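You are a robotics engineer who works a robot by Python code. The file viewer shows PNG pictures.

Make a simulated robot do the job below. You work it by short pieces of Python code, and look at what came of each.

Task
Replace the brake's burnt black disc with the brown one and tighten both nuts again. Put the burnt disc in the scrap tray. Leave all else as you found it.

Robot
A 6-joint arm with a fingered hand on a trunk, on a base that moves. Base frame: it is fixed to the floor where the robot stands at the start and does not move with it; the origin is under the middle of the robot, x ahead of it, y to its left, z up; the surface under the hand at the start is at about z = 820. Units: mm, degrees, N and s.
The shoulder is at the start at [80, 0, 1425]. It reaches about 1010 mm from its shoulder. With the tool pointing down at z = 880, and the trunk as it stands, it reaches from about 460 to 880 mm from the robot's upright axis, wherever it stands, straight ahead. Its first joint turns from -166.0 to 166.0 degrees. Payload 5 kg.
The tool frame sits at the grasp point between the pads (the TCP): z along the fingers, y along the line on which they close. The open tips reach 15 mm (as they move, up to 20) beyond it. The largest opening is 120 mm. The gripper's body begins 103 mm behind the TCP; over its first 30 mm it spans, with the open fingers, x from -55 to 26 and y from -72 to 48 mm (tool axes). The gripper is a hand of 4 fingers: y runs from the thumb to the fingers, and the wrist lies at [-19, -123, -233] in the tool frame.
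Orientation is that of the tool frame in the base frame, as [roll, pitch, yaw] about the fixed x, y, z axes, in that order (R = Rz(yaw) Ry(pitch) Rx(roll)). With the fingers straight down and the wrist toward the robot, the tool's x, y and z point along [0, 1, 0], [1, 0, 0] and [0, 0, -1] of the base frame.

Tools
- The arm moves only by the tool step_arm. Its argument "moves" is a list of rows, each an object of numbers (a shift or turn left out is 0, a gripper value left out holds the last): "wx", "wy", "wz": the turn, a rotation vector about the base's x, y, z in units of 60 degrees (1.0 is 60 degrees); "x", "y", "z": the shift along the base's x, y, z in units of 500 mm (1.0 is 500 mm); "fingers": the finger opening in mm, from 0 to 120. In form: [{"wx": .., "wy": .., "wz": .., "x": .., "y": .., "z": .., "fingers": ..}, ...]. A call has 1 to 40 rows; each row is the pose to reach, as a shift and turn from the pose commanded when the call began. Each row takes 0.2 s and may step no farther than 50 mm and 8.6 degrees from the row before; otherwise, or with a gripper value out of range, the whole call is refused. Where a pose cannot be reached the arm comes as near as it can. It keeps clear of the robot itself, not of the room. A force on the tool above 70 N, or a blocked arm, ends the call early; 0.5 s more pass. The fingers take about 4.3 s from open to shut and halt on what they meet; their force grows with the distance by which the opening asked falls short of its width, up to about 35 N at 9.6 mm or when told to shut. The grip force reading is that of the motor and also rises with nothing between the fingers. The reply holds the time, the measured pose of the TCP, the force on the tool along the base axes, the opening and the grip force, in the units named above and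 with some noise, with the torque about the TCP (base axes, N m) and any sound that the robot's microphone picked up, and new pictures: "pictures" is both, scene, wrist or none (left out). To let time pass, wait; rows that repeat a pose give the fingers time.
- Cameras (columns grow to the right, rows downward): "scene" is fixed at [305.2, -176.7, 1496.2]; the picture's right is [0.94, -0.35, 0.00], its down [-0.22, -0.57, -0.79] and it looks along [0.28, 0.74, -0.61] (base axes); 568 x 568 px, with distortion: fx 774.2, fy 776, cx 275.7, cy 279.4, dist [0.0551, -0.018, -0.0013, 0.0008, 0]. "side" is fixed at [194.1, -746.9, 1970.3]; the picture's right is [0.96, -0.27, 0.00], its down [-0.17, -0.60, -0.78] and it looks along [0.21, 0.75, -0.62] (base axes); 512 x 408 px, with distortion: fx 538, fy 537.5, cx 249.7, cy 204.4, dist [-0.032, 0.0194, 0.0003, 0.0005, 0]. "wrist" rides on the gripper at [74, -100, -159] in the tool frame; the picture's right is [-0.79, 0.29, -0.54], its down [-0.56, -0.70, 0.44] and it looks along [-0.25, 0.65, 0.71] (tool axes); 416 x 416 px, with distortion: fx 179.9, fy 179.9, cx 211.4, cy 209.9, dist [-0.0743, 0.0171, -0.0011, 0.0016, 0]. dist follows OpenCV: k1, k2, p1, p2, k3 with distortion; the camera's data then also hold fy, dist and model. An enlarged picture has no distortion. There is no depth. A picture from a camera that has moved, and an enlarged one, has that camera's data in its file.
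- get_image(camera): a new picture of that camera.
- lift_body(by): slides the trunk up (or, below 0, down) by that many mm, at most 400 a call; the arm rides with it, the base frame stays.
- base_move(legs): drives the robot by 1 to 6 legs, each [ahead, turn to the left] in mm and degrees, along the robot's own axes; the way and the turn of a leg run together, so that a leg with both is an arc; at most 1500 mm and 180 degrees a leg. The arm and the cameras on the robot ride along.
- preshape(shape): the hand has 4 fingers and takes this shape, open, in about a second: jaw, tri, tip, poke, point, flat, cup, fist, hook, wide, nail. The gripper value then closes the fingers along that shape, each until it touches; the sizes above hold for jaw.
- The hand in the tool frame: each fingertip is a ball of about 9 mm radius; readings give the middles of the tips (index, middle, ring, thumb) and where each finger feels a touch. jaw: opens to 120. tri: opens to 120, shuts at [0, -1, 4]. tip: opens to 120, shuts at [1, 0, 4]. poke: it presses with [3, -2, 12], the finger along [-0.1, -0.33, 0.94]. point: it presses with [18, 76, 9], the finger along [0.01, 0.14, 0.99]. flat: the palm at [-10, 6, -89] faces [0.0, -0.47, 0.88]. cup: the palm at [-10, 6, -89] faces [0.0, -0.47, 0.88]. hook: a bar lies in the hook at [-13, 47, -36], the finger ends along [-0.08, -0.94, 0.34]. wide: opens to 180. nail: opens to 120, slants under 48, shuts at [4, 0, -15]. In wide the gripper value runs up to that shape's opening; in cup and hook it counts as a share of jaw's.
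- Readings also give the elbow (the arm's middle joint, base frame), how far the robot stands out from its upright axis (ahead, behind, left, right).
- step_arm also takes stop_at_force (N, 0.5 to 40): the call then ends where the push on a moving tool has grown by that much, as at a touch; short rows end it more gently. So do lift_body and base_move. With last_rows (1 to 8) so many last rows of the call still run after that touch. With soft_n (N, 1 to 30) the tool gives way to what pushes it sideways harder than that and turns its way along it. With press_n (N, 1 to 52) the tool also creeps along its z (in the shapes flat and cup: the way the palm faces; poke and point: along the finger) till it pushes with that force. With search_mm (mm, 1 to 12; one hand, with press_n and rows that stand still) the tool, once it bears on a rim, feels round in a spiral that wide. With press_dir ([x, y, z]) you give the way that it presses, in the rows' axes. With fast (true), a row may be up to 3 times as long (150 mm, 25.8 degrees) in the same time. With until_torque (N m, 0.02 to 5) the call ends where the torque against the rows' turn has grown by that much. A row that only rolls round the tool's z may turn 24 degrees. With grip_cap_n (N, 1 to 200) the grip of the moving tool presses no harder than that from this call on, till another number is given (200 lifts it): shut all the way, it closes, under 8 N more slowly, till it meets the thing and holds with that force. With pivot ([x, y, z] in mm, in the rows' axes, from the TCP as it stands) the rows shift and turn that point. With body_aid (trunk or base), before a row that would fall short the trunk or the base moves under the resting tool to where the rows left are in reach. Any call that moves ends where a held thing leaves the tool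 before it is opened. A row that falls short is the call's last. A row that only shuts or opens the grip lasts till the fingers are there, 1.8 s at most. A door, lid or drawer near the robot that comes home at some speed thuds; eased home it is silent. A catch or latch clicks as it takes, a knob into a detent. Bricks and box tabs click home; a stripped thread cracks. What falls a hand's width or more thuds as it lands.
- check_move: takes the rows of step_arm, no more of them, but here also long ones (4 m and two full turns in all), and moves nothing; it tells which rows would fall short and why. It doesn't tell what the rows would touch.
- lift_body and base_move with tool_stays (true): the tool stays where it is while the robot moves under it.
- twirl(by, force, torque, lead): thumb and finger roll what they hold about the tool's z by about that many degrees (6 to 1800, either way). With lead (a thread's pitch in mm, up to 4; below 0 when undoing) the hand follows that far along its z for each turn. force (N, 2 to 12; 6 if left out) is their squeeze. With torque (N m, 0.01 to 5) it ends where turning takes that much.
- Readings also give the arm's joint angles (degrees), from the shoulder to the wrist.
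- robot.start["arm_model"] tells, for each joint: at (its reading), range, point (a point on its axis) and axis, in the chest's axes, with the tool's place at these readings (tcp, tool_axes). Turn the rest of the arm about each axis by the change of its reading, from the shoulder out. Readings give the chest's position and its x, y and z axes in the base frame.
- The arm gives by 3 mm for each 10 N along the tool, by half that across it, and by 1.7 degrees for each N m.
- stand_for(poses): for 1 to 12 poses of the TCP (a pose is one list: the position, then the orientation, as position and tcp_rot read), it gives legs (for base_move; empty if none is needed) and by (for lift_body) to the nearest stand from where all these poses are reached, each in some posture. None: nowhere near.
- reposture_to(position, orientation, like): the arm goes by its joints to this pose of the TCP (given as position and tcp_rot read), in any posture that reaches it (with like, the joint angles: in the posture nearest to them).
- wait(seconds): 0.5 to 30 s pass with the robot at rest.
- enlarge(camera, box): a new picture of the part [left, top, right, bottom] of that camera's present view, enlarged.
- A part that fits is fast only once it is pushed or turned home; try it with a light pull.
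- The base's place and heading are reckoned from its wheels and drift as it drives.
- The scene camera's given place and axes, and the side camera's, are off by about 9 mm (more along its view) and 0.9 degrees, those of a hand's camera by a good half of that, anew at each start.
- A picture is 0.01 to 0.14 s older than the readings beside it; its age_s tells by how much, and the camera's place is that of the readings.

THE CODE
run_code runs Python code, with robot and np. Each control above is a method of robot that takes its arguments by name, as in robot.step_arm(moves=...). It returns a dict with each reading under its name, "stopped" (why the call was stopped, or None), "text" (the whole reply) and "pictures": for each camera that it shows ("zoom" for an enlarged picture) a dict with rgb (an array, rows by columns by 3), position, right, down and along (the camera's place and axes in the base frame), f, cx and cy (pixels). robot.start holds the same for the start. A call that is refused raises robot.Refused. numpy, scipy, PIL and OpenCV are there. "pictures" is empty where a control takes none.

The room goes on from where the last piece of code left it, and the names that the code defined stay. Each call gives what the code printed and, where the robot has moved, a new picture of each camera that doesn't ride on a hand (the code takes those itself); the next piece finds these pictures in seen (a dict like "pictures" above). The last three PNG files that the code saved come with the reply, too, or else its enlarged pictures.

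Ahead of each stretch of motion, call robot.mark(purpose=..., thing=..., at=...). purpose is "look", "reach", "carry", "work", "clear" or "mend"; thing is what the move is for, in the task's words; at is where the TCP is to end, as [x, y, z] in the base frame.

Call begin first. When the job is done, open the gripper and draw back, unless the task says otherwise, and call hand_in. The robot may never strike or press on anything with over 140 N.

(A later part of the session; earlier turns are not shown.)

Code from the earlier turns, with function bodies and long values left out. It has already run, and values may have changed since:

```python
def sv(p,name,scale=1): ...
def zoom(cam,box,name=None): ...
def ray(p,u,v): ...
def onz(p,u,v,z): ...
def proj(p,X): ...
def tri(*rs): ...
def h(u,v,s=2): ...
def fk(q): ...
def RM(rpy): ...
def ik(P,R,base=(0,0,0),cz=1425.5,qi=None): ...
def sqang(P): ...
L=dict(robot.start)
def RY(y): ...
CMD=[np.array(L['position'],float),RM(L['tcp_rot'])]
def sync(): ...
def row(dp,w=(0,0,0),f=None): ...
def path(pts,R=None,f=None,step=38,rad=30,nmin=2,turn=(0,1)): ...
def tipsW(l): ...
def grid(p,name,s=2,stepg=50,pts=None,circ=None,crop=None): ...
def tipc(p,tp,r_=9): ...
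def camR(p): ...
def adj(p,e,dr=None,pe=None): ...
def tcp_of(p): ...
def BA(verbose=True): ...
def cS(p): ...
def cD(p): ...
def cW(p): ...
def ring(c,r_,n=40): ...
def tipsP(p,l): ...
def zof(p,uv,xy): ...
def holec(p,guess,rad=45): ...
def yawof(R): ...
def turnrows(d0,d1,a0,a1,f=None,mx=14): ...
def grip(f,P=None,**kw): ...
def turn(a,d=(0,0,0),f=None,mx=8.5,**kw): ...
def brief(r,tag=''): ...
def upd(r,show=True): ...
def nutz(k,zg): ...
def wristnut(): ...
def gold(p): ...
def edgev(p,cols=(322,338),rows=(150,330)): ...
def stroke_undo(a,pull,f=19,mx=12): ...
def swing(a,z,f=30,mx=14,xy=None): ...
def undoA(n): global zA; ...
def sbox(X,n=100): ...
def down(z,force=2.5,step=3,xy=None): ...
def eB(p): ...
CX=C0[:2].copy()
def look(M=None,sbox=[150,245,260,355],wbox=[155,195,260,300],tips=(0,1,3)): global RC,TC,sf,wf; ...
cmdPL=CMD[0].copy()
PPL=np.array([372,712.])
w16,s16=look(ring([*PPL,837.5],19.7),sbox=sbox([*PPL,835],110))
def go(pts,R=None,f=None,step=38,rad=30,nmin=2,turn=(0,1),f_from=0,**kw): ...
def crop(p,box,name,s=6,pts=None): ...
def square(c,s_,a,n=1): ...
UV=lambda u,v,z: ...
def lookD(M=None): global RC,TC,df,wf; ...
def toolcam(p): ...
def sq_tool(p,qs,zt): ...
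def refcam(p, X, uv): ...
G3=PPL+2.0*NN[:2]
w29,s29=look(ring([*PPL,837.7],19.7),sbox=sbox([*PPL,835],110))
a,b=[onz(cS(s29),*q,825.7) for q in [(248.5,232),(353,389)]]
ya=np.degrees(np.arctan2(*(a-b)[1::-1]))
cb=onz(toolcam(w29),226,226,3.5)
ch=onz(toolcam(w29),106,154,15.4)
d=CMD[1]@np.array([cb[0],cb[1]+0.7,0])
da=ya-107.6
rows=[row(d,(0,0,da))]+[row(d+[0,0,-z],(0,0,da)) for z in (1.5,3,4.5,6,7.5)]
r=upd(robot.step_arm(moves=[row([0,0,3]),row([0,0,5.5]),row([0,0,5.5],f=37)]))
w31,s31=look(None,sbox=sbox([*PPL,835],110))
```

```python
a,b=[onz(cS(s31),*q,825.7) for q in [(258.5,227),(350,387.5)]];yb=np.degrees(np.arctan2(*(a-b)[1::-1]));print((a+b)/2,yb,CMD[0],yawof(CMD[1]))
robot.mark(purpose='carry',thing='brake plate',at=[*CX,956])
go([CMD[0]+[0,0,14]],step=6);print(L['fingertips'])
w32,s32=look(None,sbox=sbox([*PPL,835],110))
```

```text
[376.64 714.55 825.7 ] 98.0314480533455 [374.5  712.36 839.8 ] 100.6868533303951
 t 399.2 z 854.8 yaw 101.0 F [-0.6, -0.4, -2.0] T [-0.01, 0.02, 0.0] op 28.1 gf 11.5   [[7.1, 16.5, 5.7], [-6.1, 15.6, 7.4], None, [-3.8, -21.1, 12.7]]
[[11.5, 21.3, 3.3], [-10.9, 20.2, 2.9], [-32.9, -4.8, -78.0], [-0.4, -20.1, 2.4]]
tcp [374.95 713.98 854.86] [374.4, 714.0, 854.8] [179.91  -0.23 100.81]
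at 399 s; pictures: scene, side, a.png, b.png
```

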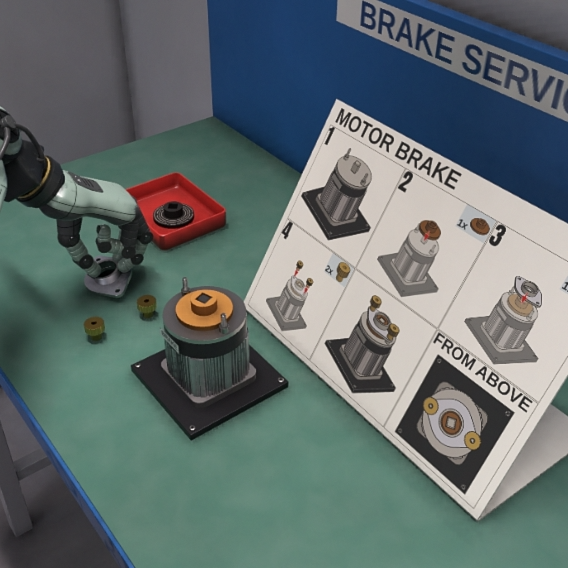

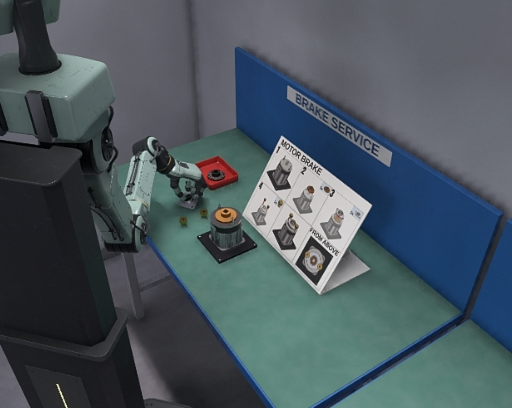

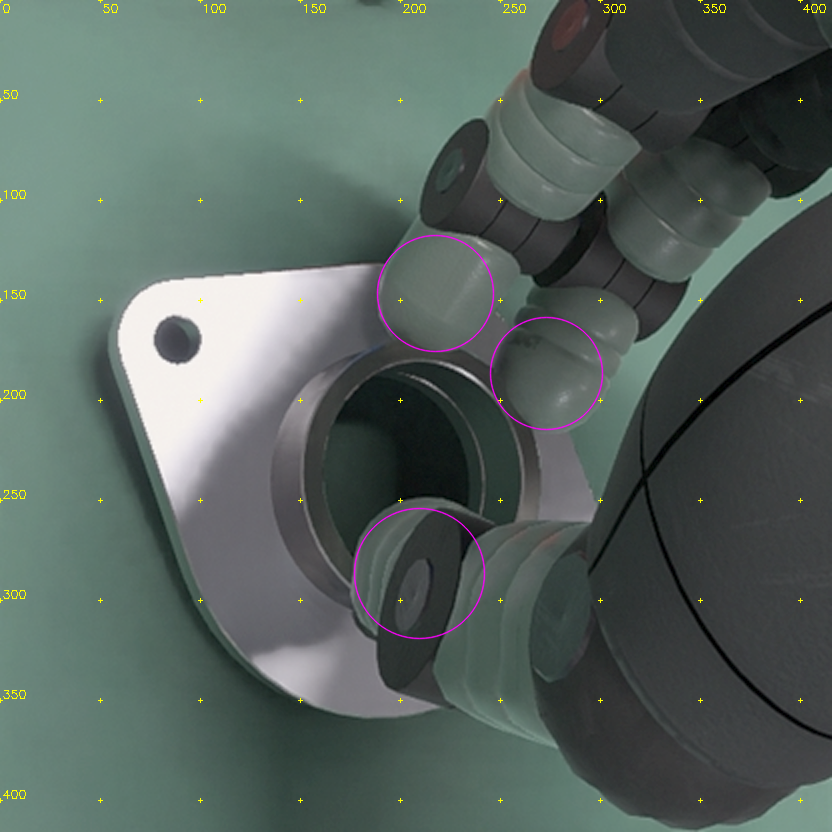

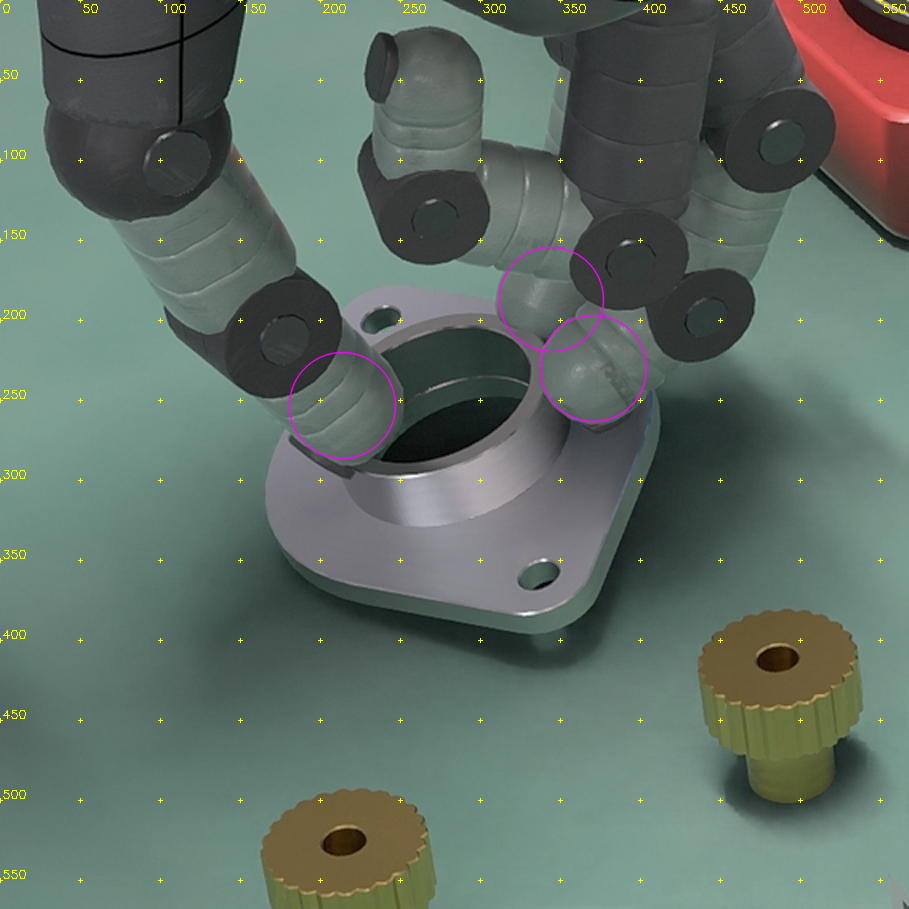

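```python
robot.mark(purpose='mend',thing='brake plate',at=[*CMD[0][:2],837])
down(840,force=4,step=2.5)
grip(59);print(L['fingertips'])
w33,s33=look(None,sbox=sbox([*PPL,835],110))
```

```text
t 400.6 z 851.7 yaw 101.0 F [0.8, 0.2, 2.4] T [-0.01, 0.05, -0.01] op 23.9 gf 11.8 stopped in row 5: the force on the tool changed by as much as was asked; the commanded pose now lies on the row's line, as far along as the tool got  [[7.7, 15.0, 5.6], [-7.0, 14.5, 8.2], None, [-2.6, -21.1, 13.4]]
{'stopped in row 5': "the force on the tool changed by as much as was asked; the commanded pose now lies on the row's line, as far along as the tool got"}
 t 402.1 z 849.9 yaw 101.0 F [0.37, 0.19, 0.78] T [0.01, -0.01, 0.01] op 56.4 gf 0.0   
[[12.1, 38.1, 5.5], [-12.0, 37.6, 5.0], [-32.6, -8.1, -66.4], [-0.5, -39.1, 4.2]]
tcp [374.68 713.44 851.77] [376.1, 714.7, 849.9] [179.84  -0.16 100.82]
at 402 s; pictures: scene, side, a.png, b.png
```

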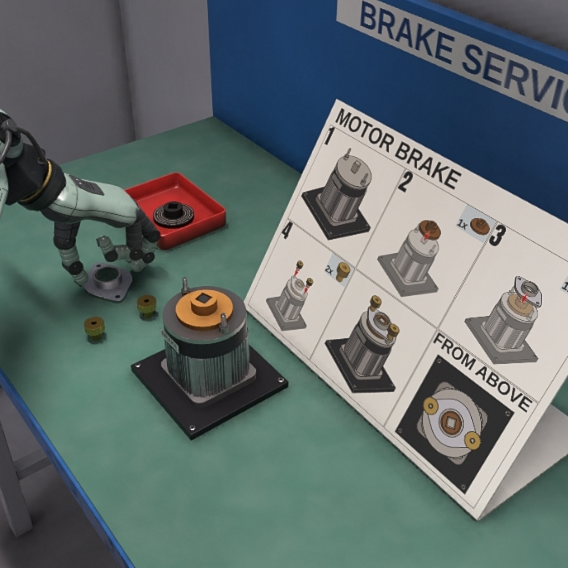

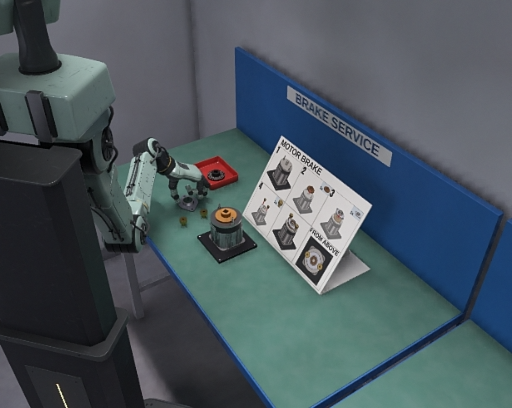

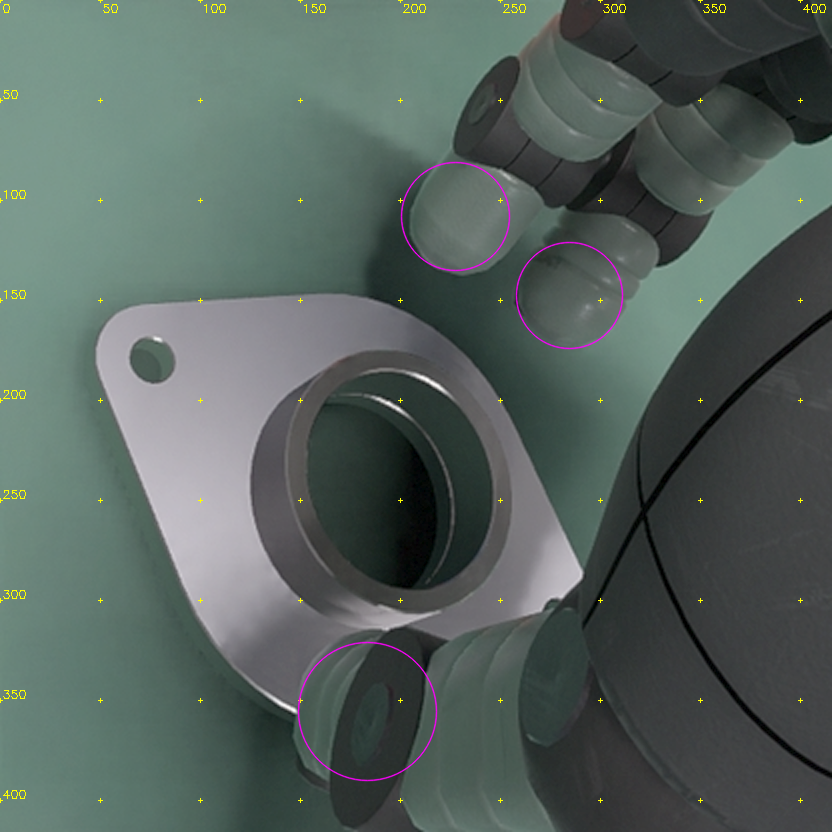

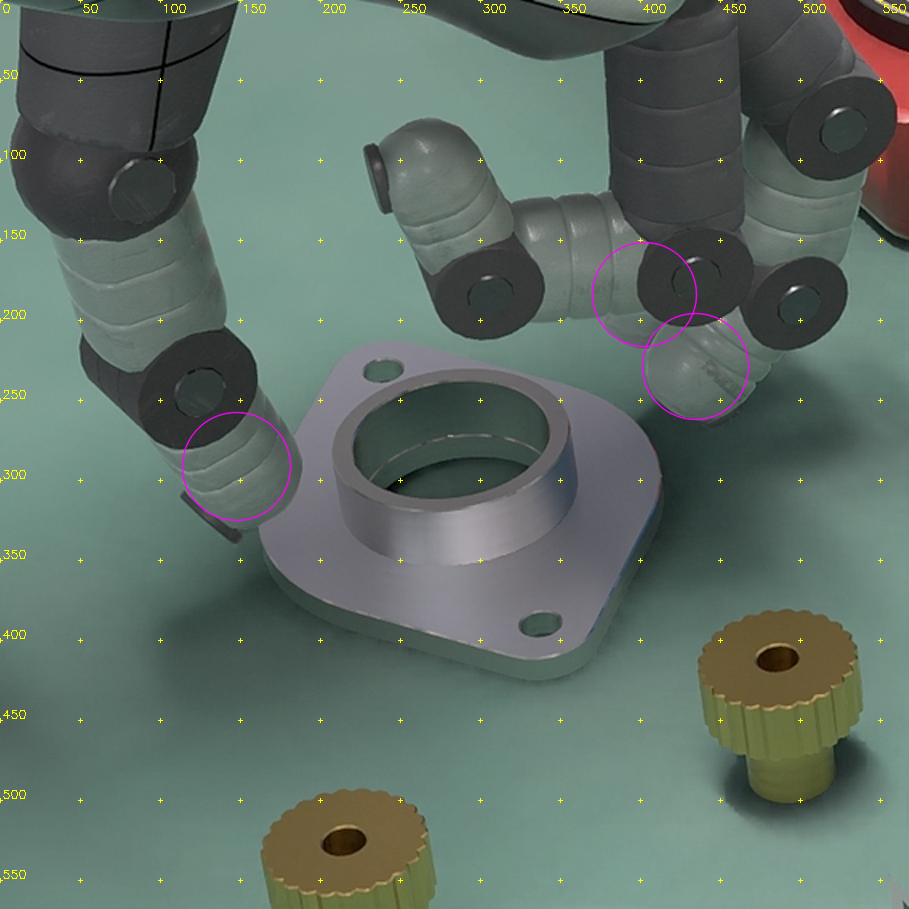

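```python
a,b=[onz(cS(s33),*q,825.7) for q in [(239,231),(338,389.5)]];yb=np.degrees(np.arctan2(*(a-b)[1::-1]));print((a+b)/2,yb,CMD[0],yawof(CMD[1]))
cb=onz(toolcam(w33),199.5,240,13.3);print(cb)
d=CMD[1]@np.array([cb[0],cb[1]+2.6,0]);d[2]=0;print(d)
G4=CMD[0][:2]+d[:2]
go([[*G4,844]],RY(yb),step=5)
down(832,force=5,step=2)
print(L['fingertips'])
r=upd(robot.step_arm(moves=[row([0,0,0])]*3+[row([0,0,0],f=31)]+[row([0,0,0])],press_n=7));print(L['fingertips'])
w34,s34=look(None,sbox=sbox([*PPL,835],110))
```

```text
[372.32 714.61 825.7 ] 99.68694355601318 [374.5  712.36 851.7 ] 100.6868533303951
[ 2.13 -3.76 13.3 ]
[-1.54  1.88  0.  ]
 t 402.8 z 842.9 yaw 100.0 F [0.1, -0.5, 0.5] T [-0.03, -0.01, 0.0] op 56.4 gf 0.1   
 t 404.5 z 834.2 yaw 100.0 F [0.2, 0.8, 0.5] T [0.01, 0.02, 0.03] op 59.1 gf 0.1 stopped in row 6: the force on the tool changed by as much as was asked; the commanded pose now lies on the row's line, as far along as the tool got  [None, None, None, [0.4, -33.7, 9.4]]
{'stopped in row 6': "the force on the tool changed by as much as was asked; the commanded pose now lies on the row's line, as far along as the tool got"}
[[12.1, 38.1, 5.5], [-12.0, 37.6, 5.0], [-32.6, -8.1, -66.4], [0.0, -40.1, 4.5]]
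 t 406.0 z 834.8 yaw 100.0 F [-0.1, -0.61, 6.18] T [-0.04, 0.05, 0.03] op 55.6 gf 4.9   [[8.9, 32.4, 9.6], [-10.8, 32.9, 11.4], None, [0.0, -34.6, 10.8]]
[[10.8, 36.0, 4.5], [-12.7, 36.6, 5.3], [-32.1, -7.9, -67.6], [0.8, -39.0, 3.7]]
tcp [371.79 716.36 835.5 ] [372.4, 717.4, 834.8] [-180.     -0.31  100.09]
at 406 s; pictures: scene, side, a.png, b.png
```

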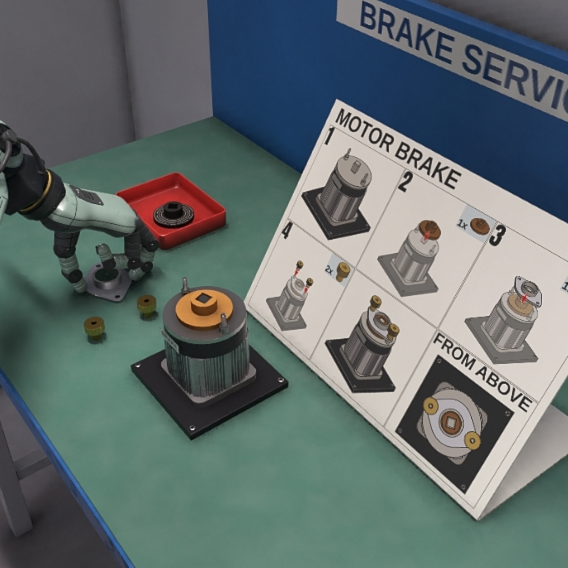

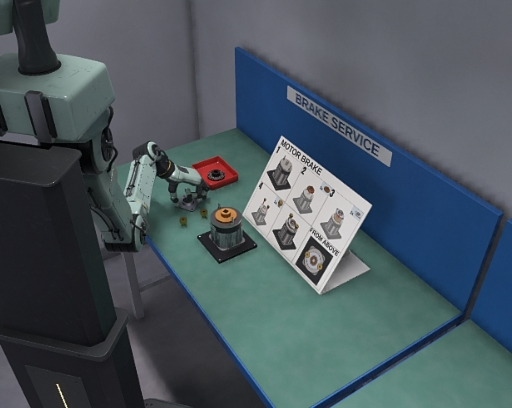

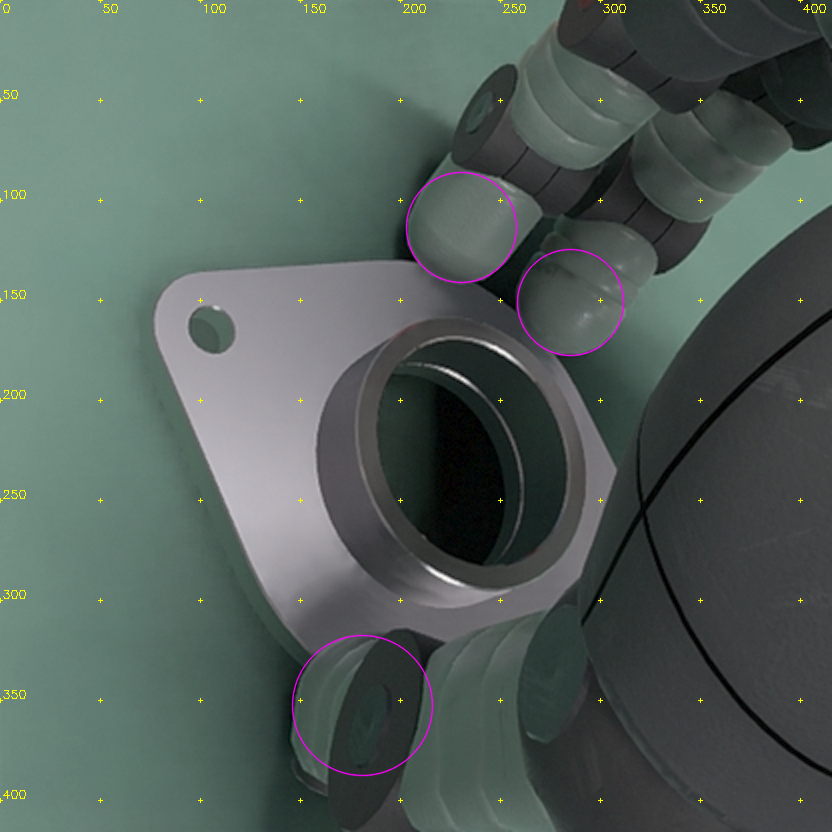

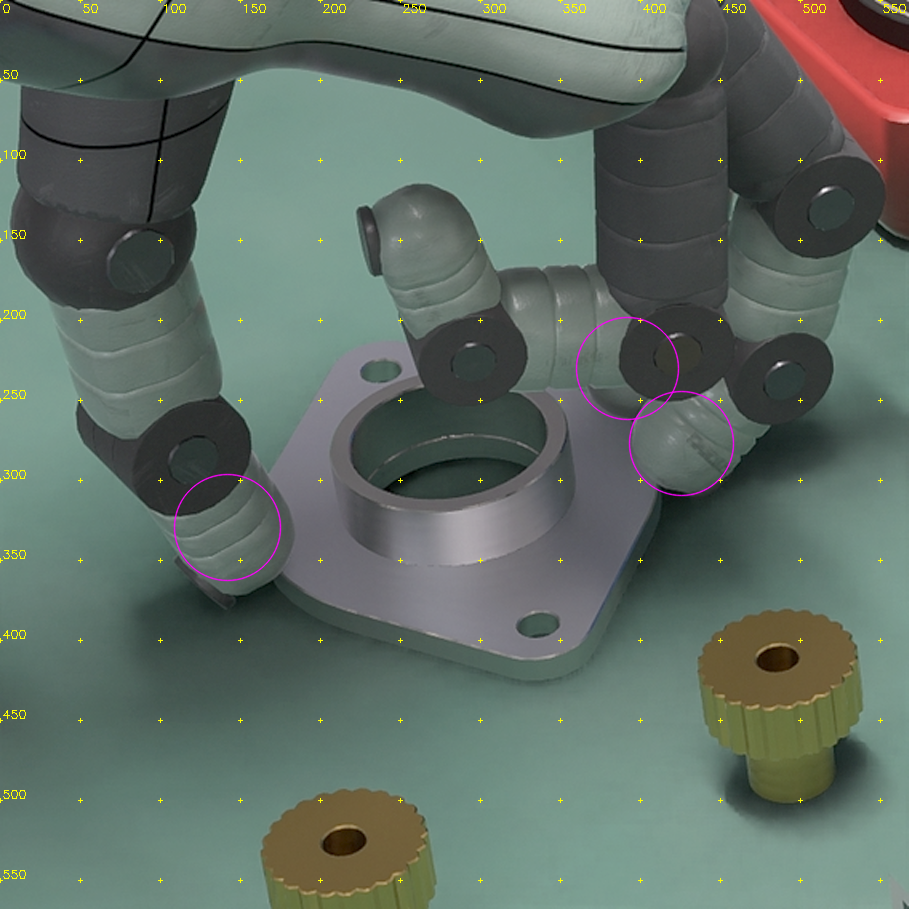

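```python
CMD[0][2]=834
for i in range(2):
    r=upd(robot.step_arm(moves=[row([0,0,1.2],f=31),row([0,0,1.2],f=31),row([0,0,1.2],f=31)]));CMD[0][2]+=1.2;print(L['fingertips'])
    if L['grip_force']>20: break
w35,s35=look(None,sbox=sbox([*PPL,835],110))
```

```text
t 406.7 z 834.8 yaw 100.0 F [-1.54, -0.61, 6.4] T [-0.03, 0.0, 0.03] op 55.5 gf 5.0   [[9.1, 31.9, 10.0], [-10.8, 33.0, 11.0], None, [0.6, -35.3, 9.9]]
[[10.8, 36.0, 4.5], [-12.7, 36.6, 5.3], [-32.9, -8.5, -68.6], [-0.6, -38.2, 4.0]]
 t 407.4 z 835.1 yaw 100.0 F [-0.54, -0.77, 4.94] T [0.0, 0.07, -0.03] op 55.3 gf 4.9   [[9.4, 32.7, 10.6], [-10.6, 31.9, 11.3], None, [-0.8, -34.1, 9.5]]
[[10.8, 36.0, 4.5], [-12.7, 36.6, 5.3], [-32.9, -8.5, -68.6], [0.1, -38.3, 2.6]]
tcp [371.62 716.26 836.28] [372.1, 717.4, 835.1] [179.89  -0.26 100.08]
at 407 s; pictures: scene, side, a.png, b.png
```

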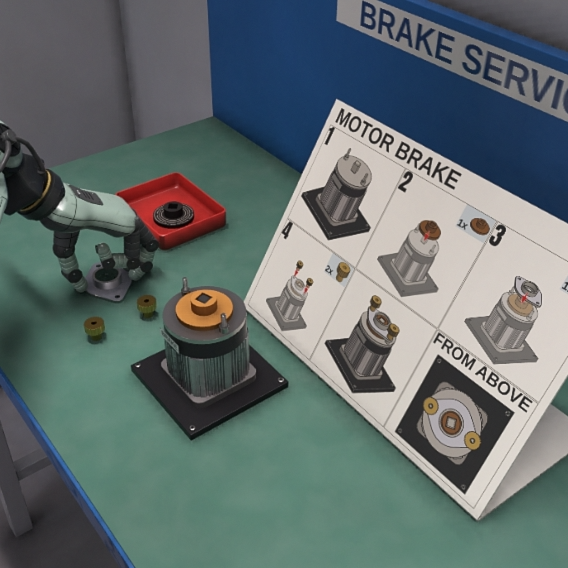

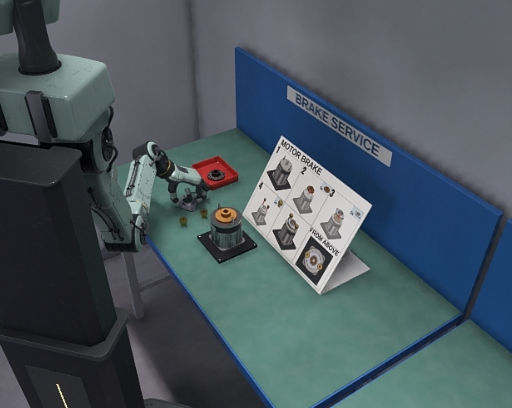

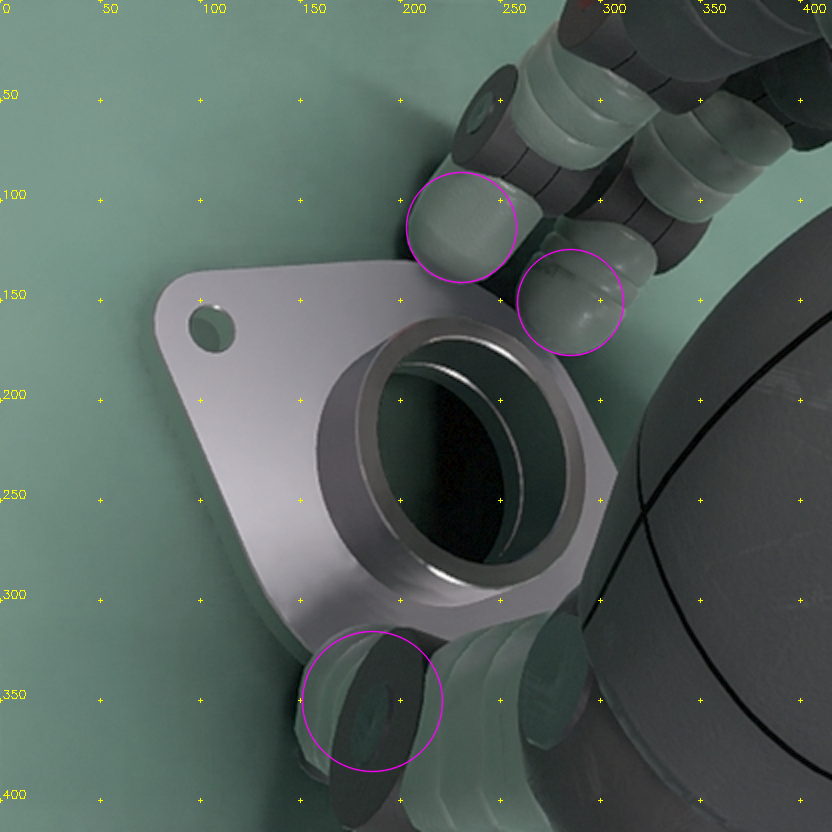

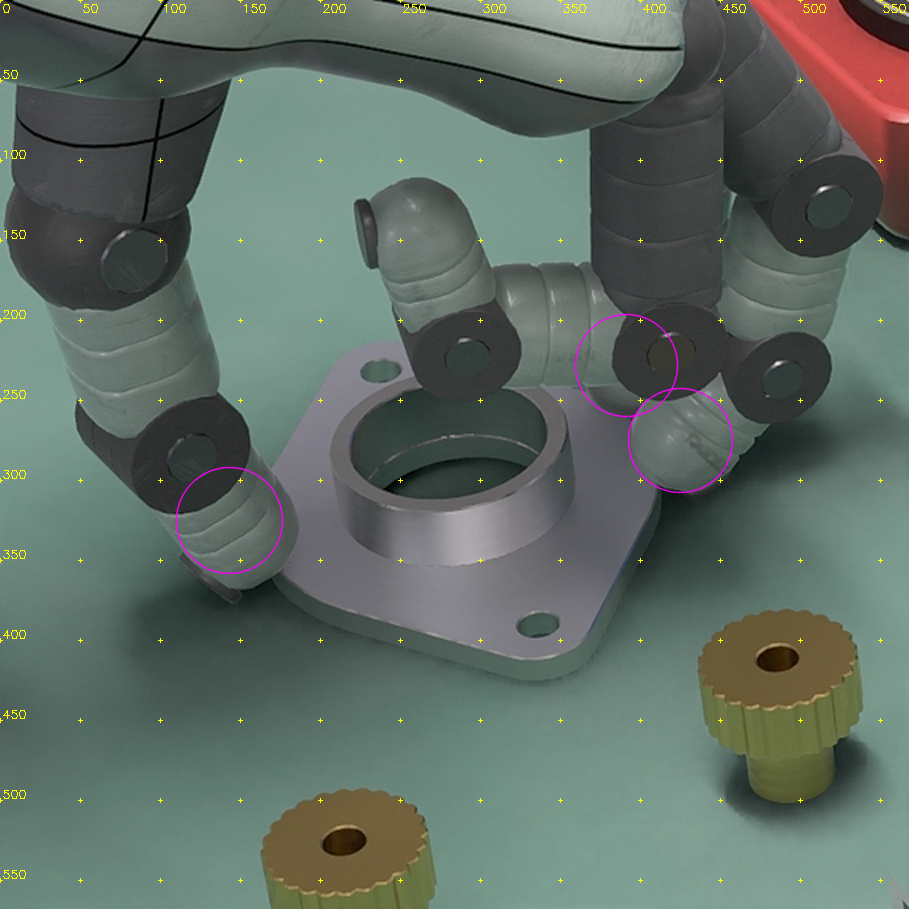

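```python
for i in range(3):
    r=upd(robot.step_arm(moves=[row([0,0,1.2],f=31)]*3));CMD[0][2]+=1.2;print(L['fingertips'])
    if L['grip_force']>20 or L['position'][2]>837.0 or L['opening']<47: break
w35,s35=look(None,sbox=sbox([*PPL,835],110))
```

```text
t 408.5 z 837.5 yaw 100.0 F [0.26, -0.26, 4.51] T [0.03, -0.05, -0.03] op 47.7 gf 10.1   [[10.7, 30.7, 12.0], [-7.7, 31.8, 14.8], None, [-0.2, -33.9, 13.8]]
[[11.0, 30.7, 3.8], [-11.4, 35.0, 5.4], [-33.3, -8.5, -70.0], [0.8, -31.9, 3.2]]
tcp [372.22 716.65 838.43] [373.4, 717.3, 837.5] [179.84  -0.27 100.06]
at 408 s; pictures: scene, side, a.png, b.png
```

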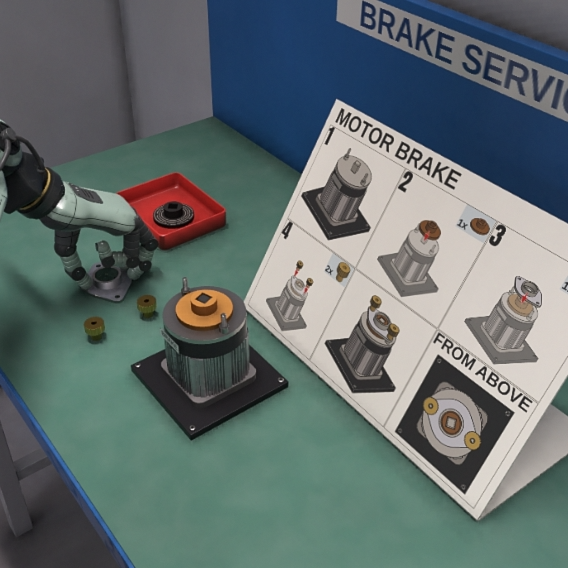

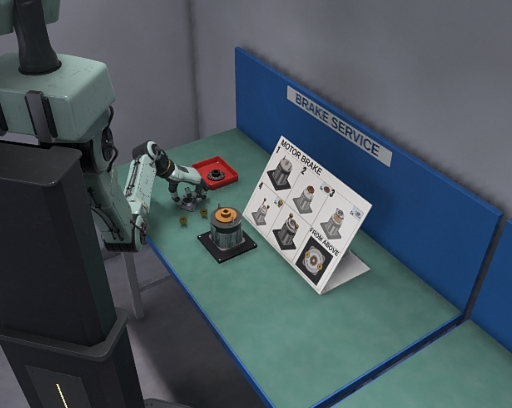

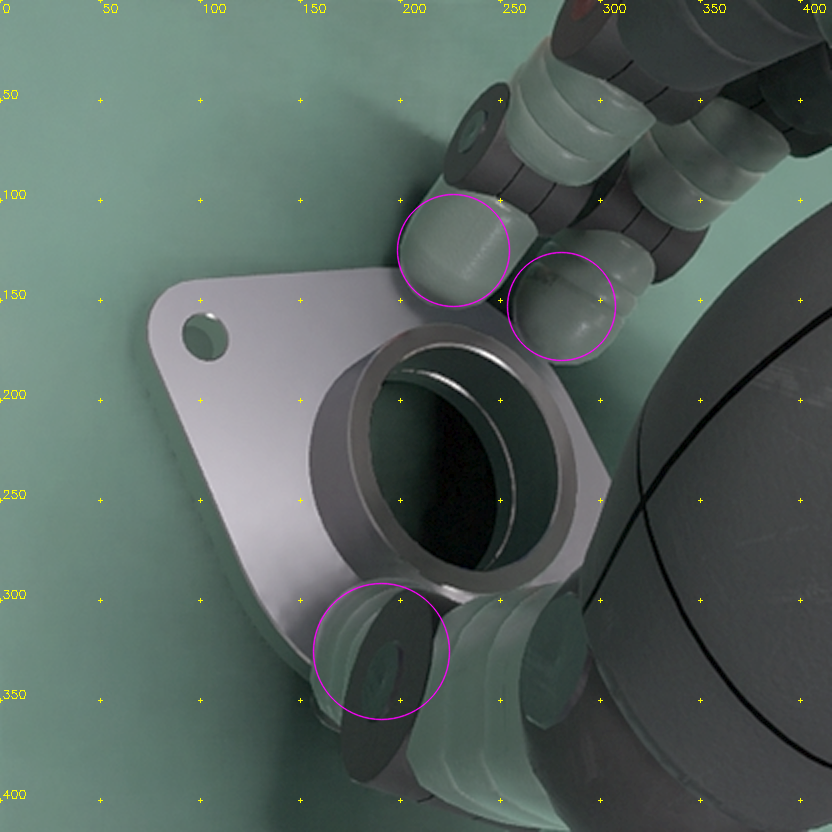

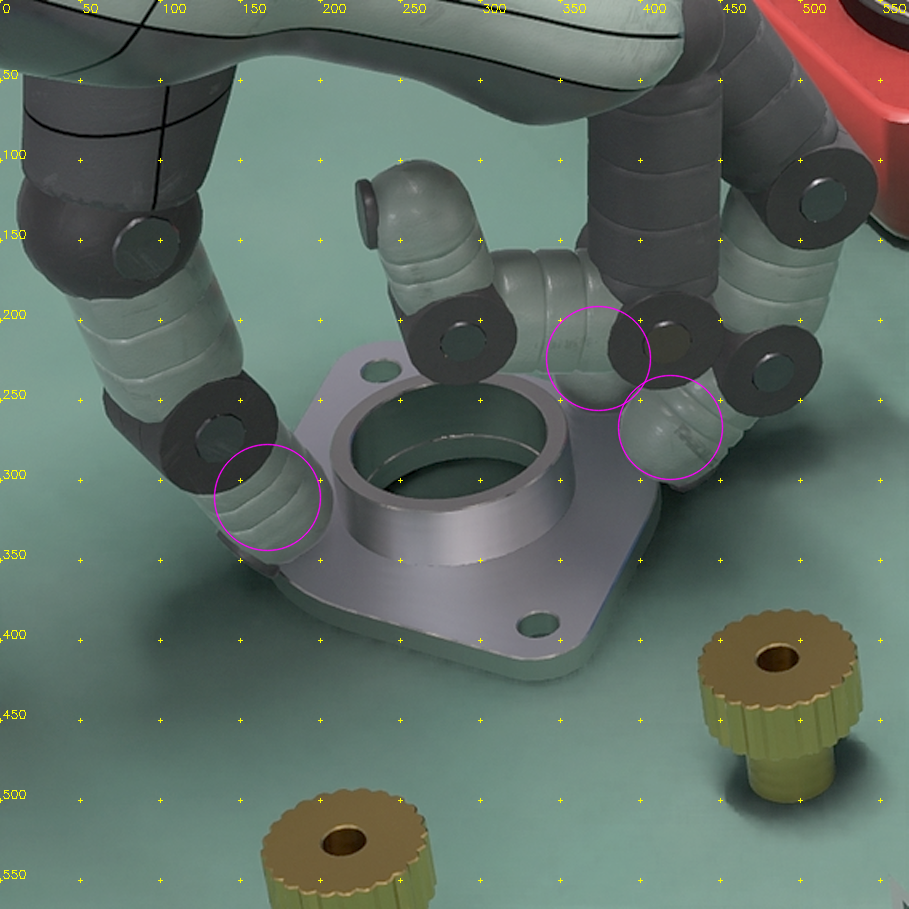

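```python
upd(robot.wait(seconds=1.5));print(L['fingertips'])
w36,s36=look(None,sbox=sbox([*PPL,835],110))
a=np.concatenate([s16['rgb'][290:410,120:240],s36['rgb'][280:400,110:230]],1)
b=np.concatenate([s16['rgb'][220:340,350:470],s36['rgb'][230:350,350:470]],1)
sv((255*(np.concatenate([a,b],0)/255)**0.6).astype(np.uint8),'c.png',4)
```

```text
t 410.0 z 837.5 yaw 99.9 F [0.4, -0.45, 4.55] T [-0.02, 0.02, -0.02] op 46.3 gf 21.9   [[6.8, 31.6, 14.8], [-6.7, 31.9, 13.1], None, [-1.5, -33.4, 14.0]]
[[11.0, 30.7, 3.8], [-11.4, 35.0, 5.4], [-33.0, -5.3, -72.9], [0.8, -31.9, 3.2]]
tcp [372.19 716.61 838.46] [373.3, 717.3, 837.5] [179.86  -0.3  100.09]
at 410 s; pictures: scene, side, a.png, b.png, c.png
```

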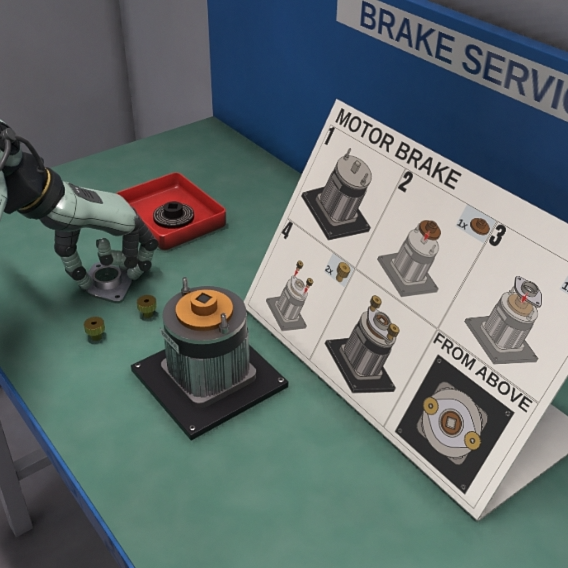

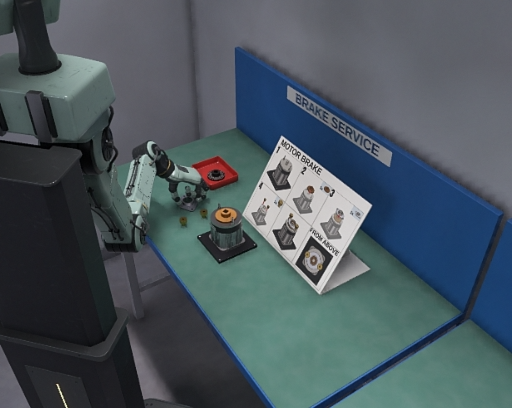

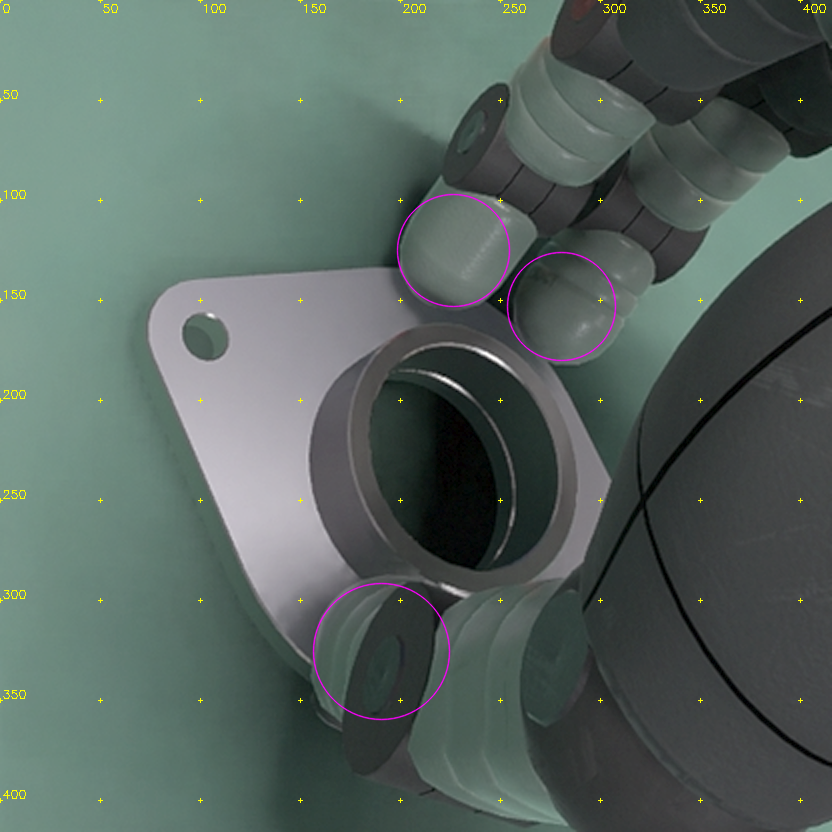

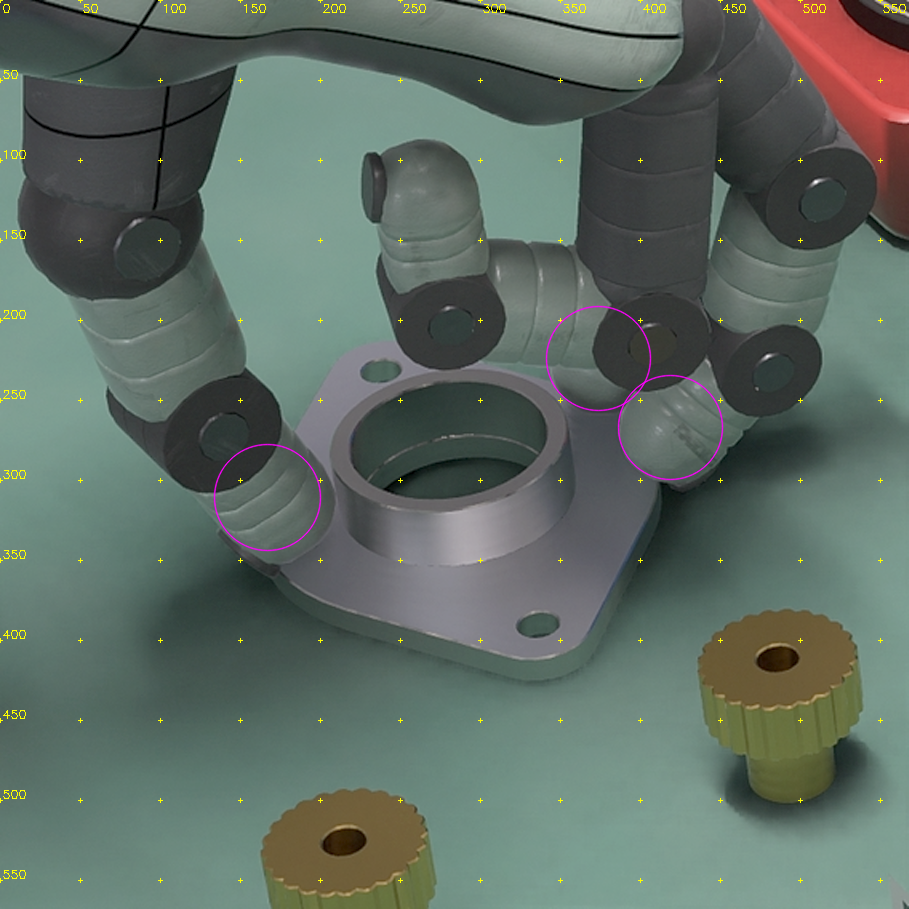

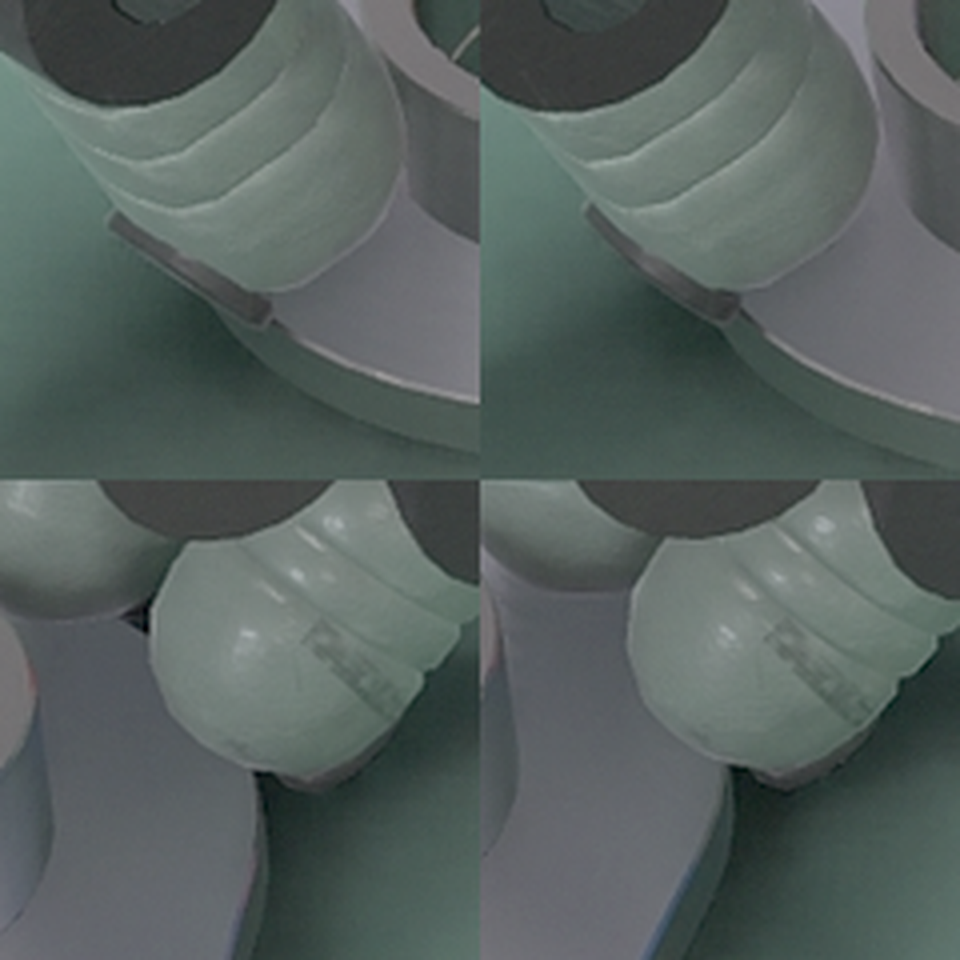

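```python
robot.mark(purpose='carry',thing='brake plate',at=[*CX,955])
CMD[0][2]=836.5
go([CMD[0]+[0,0,11]],step=4);print(L['fingertips'])
upd(robot.wait(seconds=1.0));print(L['fingertips'])
w37,s37=look(None,sbox=sbox([*PPL,835],110))
```

```text
t 411.5 z 845.7 yaw 99.9 F [0.5, 0.7, -0.8] T [-0.02, 0.01, 0.01] op 41.2 gf 34.0   [[7.1, 32.3, 14.7], [-7.2, 32.2, 15.8], None, [-0.9, -33.6, 14.6]]
[[11.1, 29.9, 4.2], [-11.4, 35.0, 5.4], [-32.5, -5.6, -76.4], [1.0, -30.7, 3.5]]
 t 412.5 z 845.6 yaw 99.9 F [0.19, 0.0, -1.65] T [0.01, 0.02, -0.03] op 40.0 gf 33.5   [[7.3, 32.0, 14.8], [-6.6, 32.1, 14.4], None, [-1.4, -33.9, 13.9]]
[[11.1, 29.9, 4.2], [-11.4, 35.0, 5.4], [-33.1, -4.9, -79.2], [1.0, -30.7, 3.5]]
tcp [371.33 716.85 846.3 ] [372.1, 718.6, 845.6] [179.99  -0.17 100.12]
at 412 s; pictures: scene, side, a.png, b.png
```

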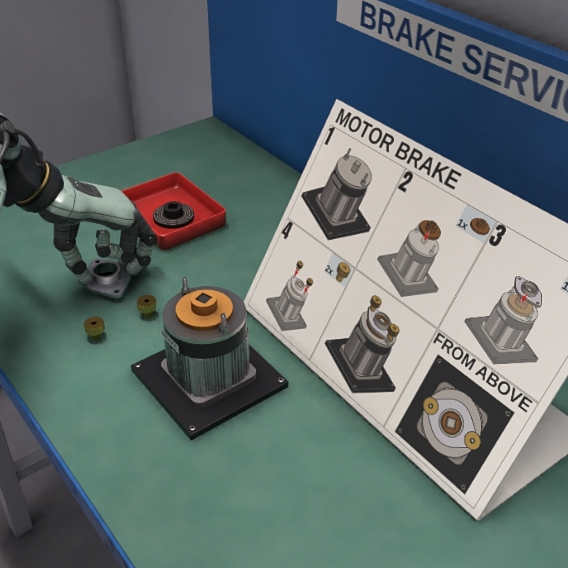

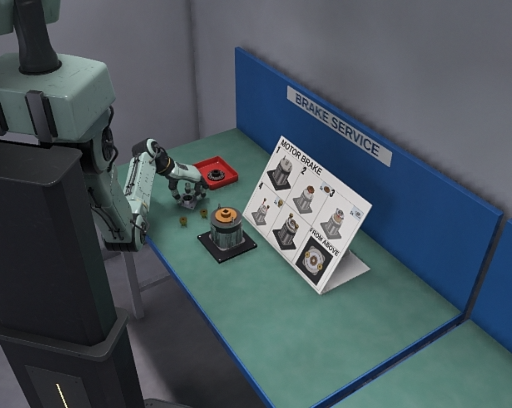

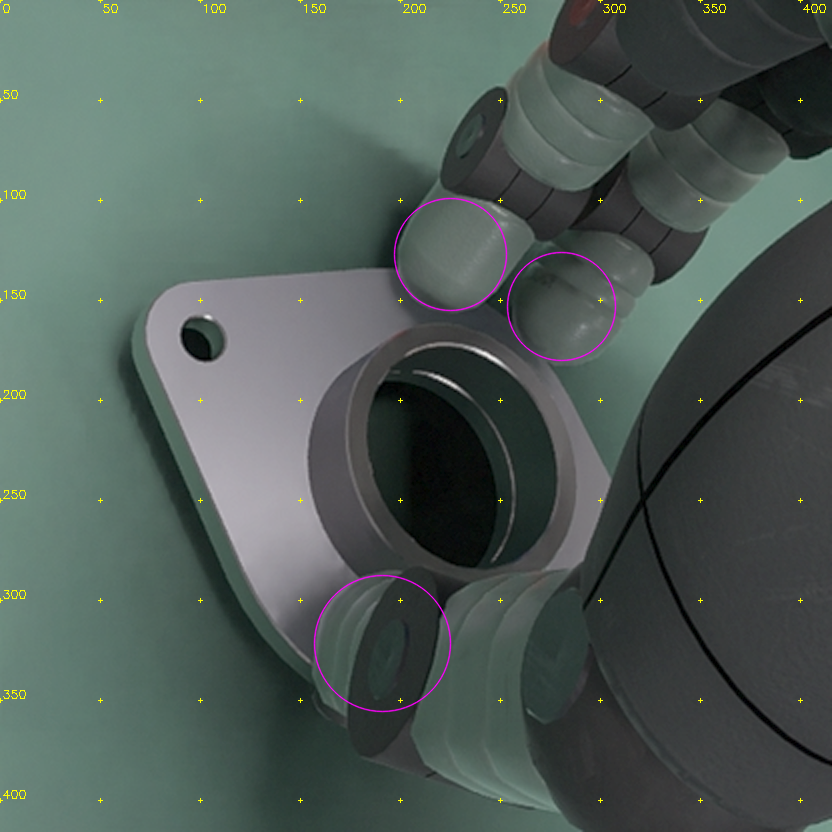

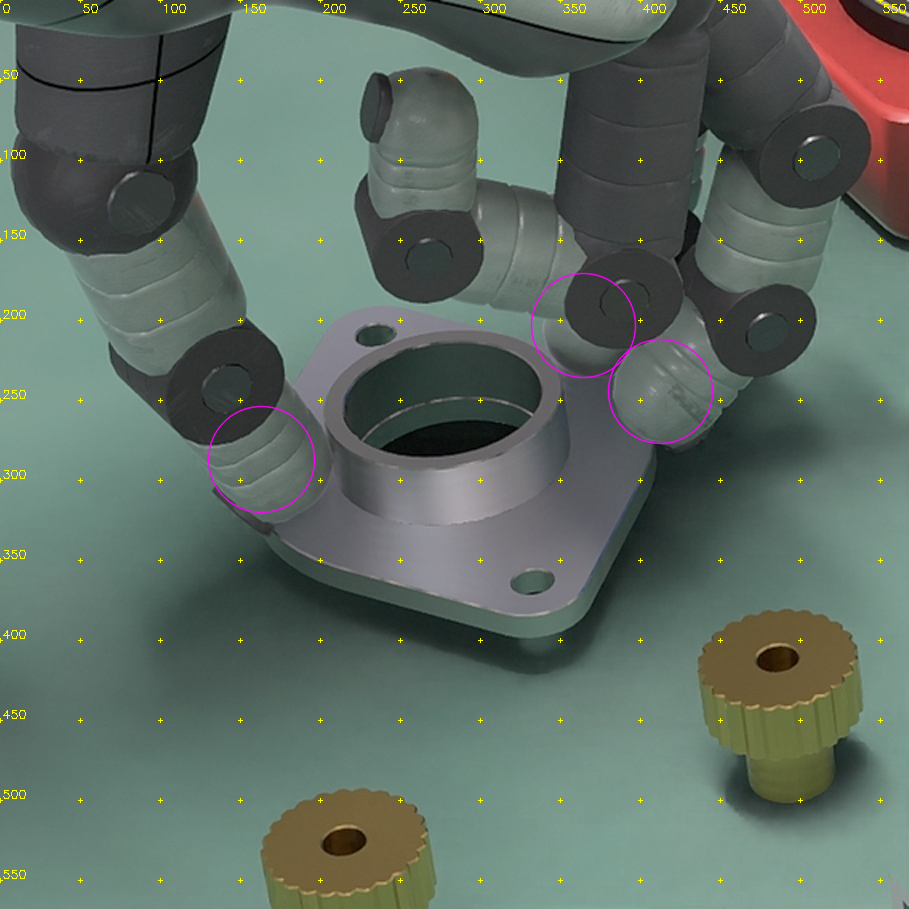

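```python
CMD[0]=np.array([371.5,716.7,846.]);GP=cmdPL[:2]+[0.4,0.1];print(GP)
go([[*CMD[0][:2],895],[415,600,985],[*GP,993],[*GP,976]],RY(107.5),rad=40,step=24,turn=(0.1,0.85))
def plateM(z,c=CX,a=17.7):
    t=np.array([-np.sin(np.radians(a)),np.cos(np.radians(a))])
    return np.r_[ring([*c,z+11.7],19.7),ring([*(c+39.9*t),z],3.8,12),ring([*(c-39.9*t),z],3.8,12)]
w38,s38=look(plateM(L['position'][2]-13.3))
```

```text
[456.17 485.07]
 t 416.2 z 976.0 yaw 107.6 F [0.3, 0.5, -1.6] T [0.05, 0.02, 0.0] op 40.3 gf 33.6   [[6.9, 32.0, 13.3], [-6.4, 32.0, 14.7], None, [-0.6, -33.9, 14.2]]
tcp [458.3  483.98 977.17] [458.7, 485.7, 976.0] [179.89   0.36 107.67]
at 416 s; pictures: scene, side, a.png, b.png
```

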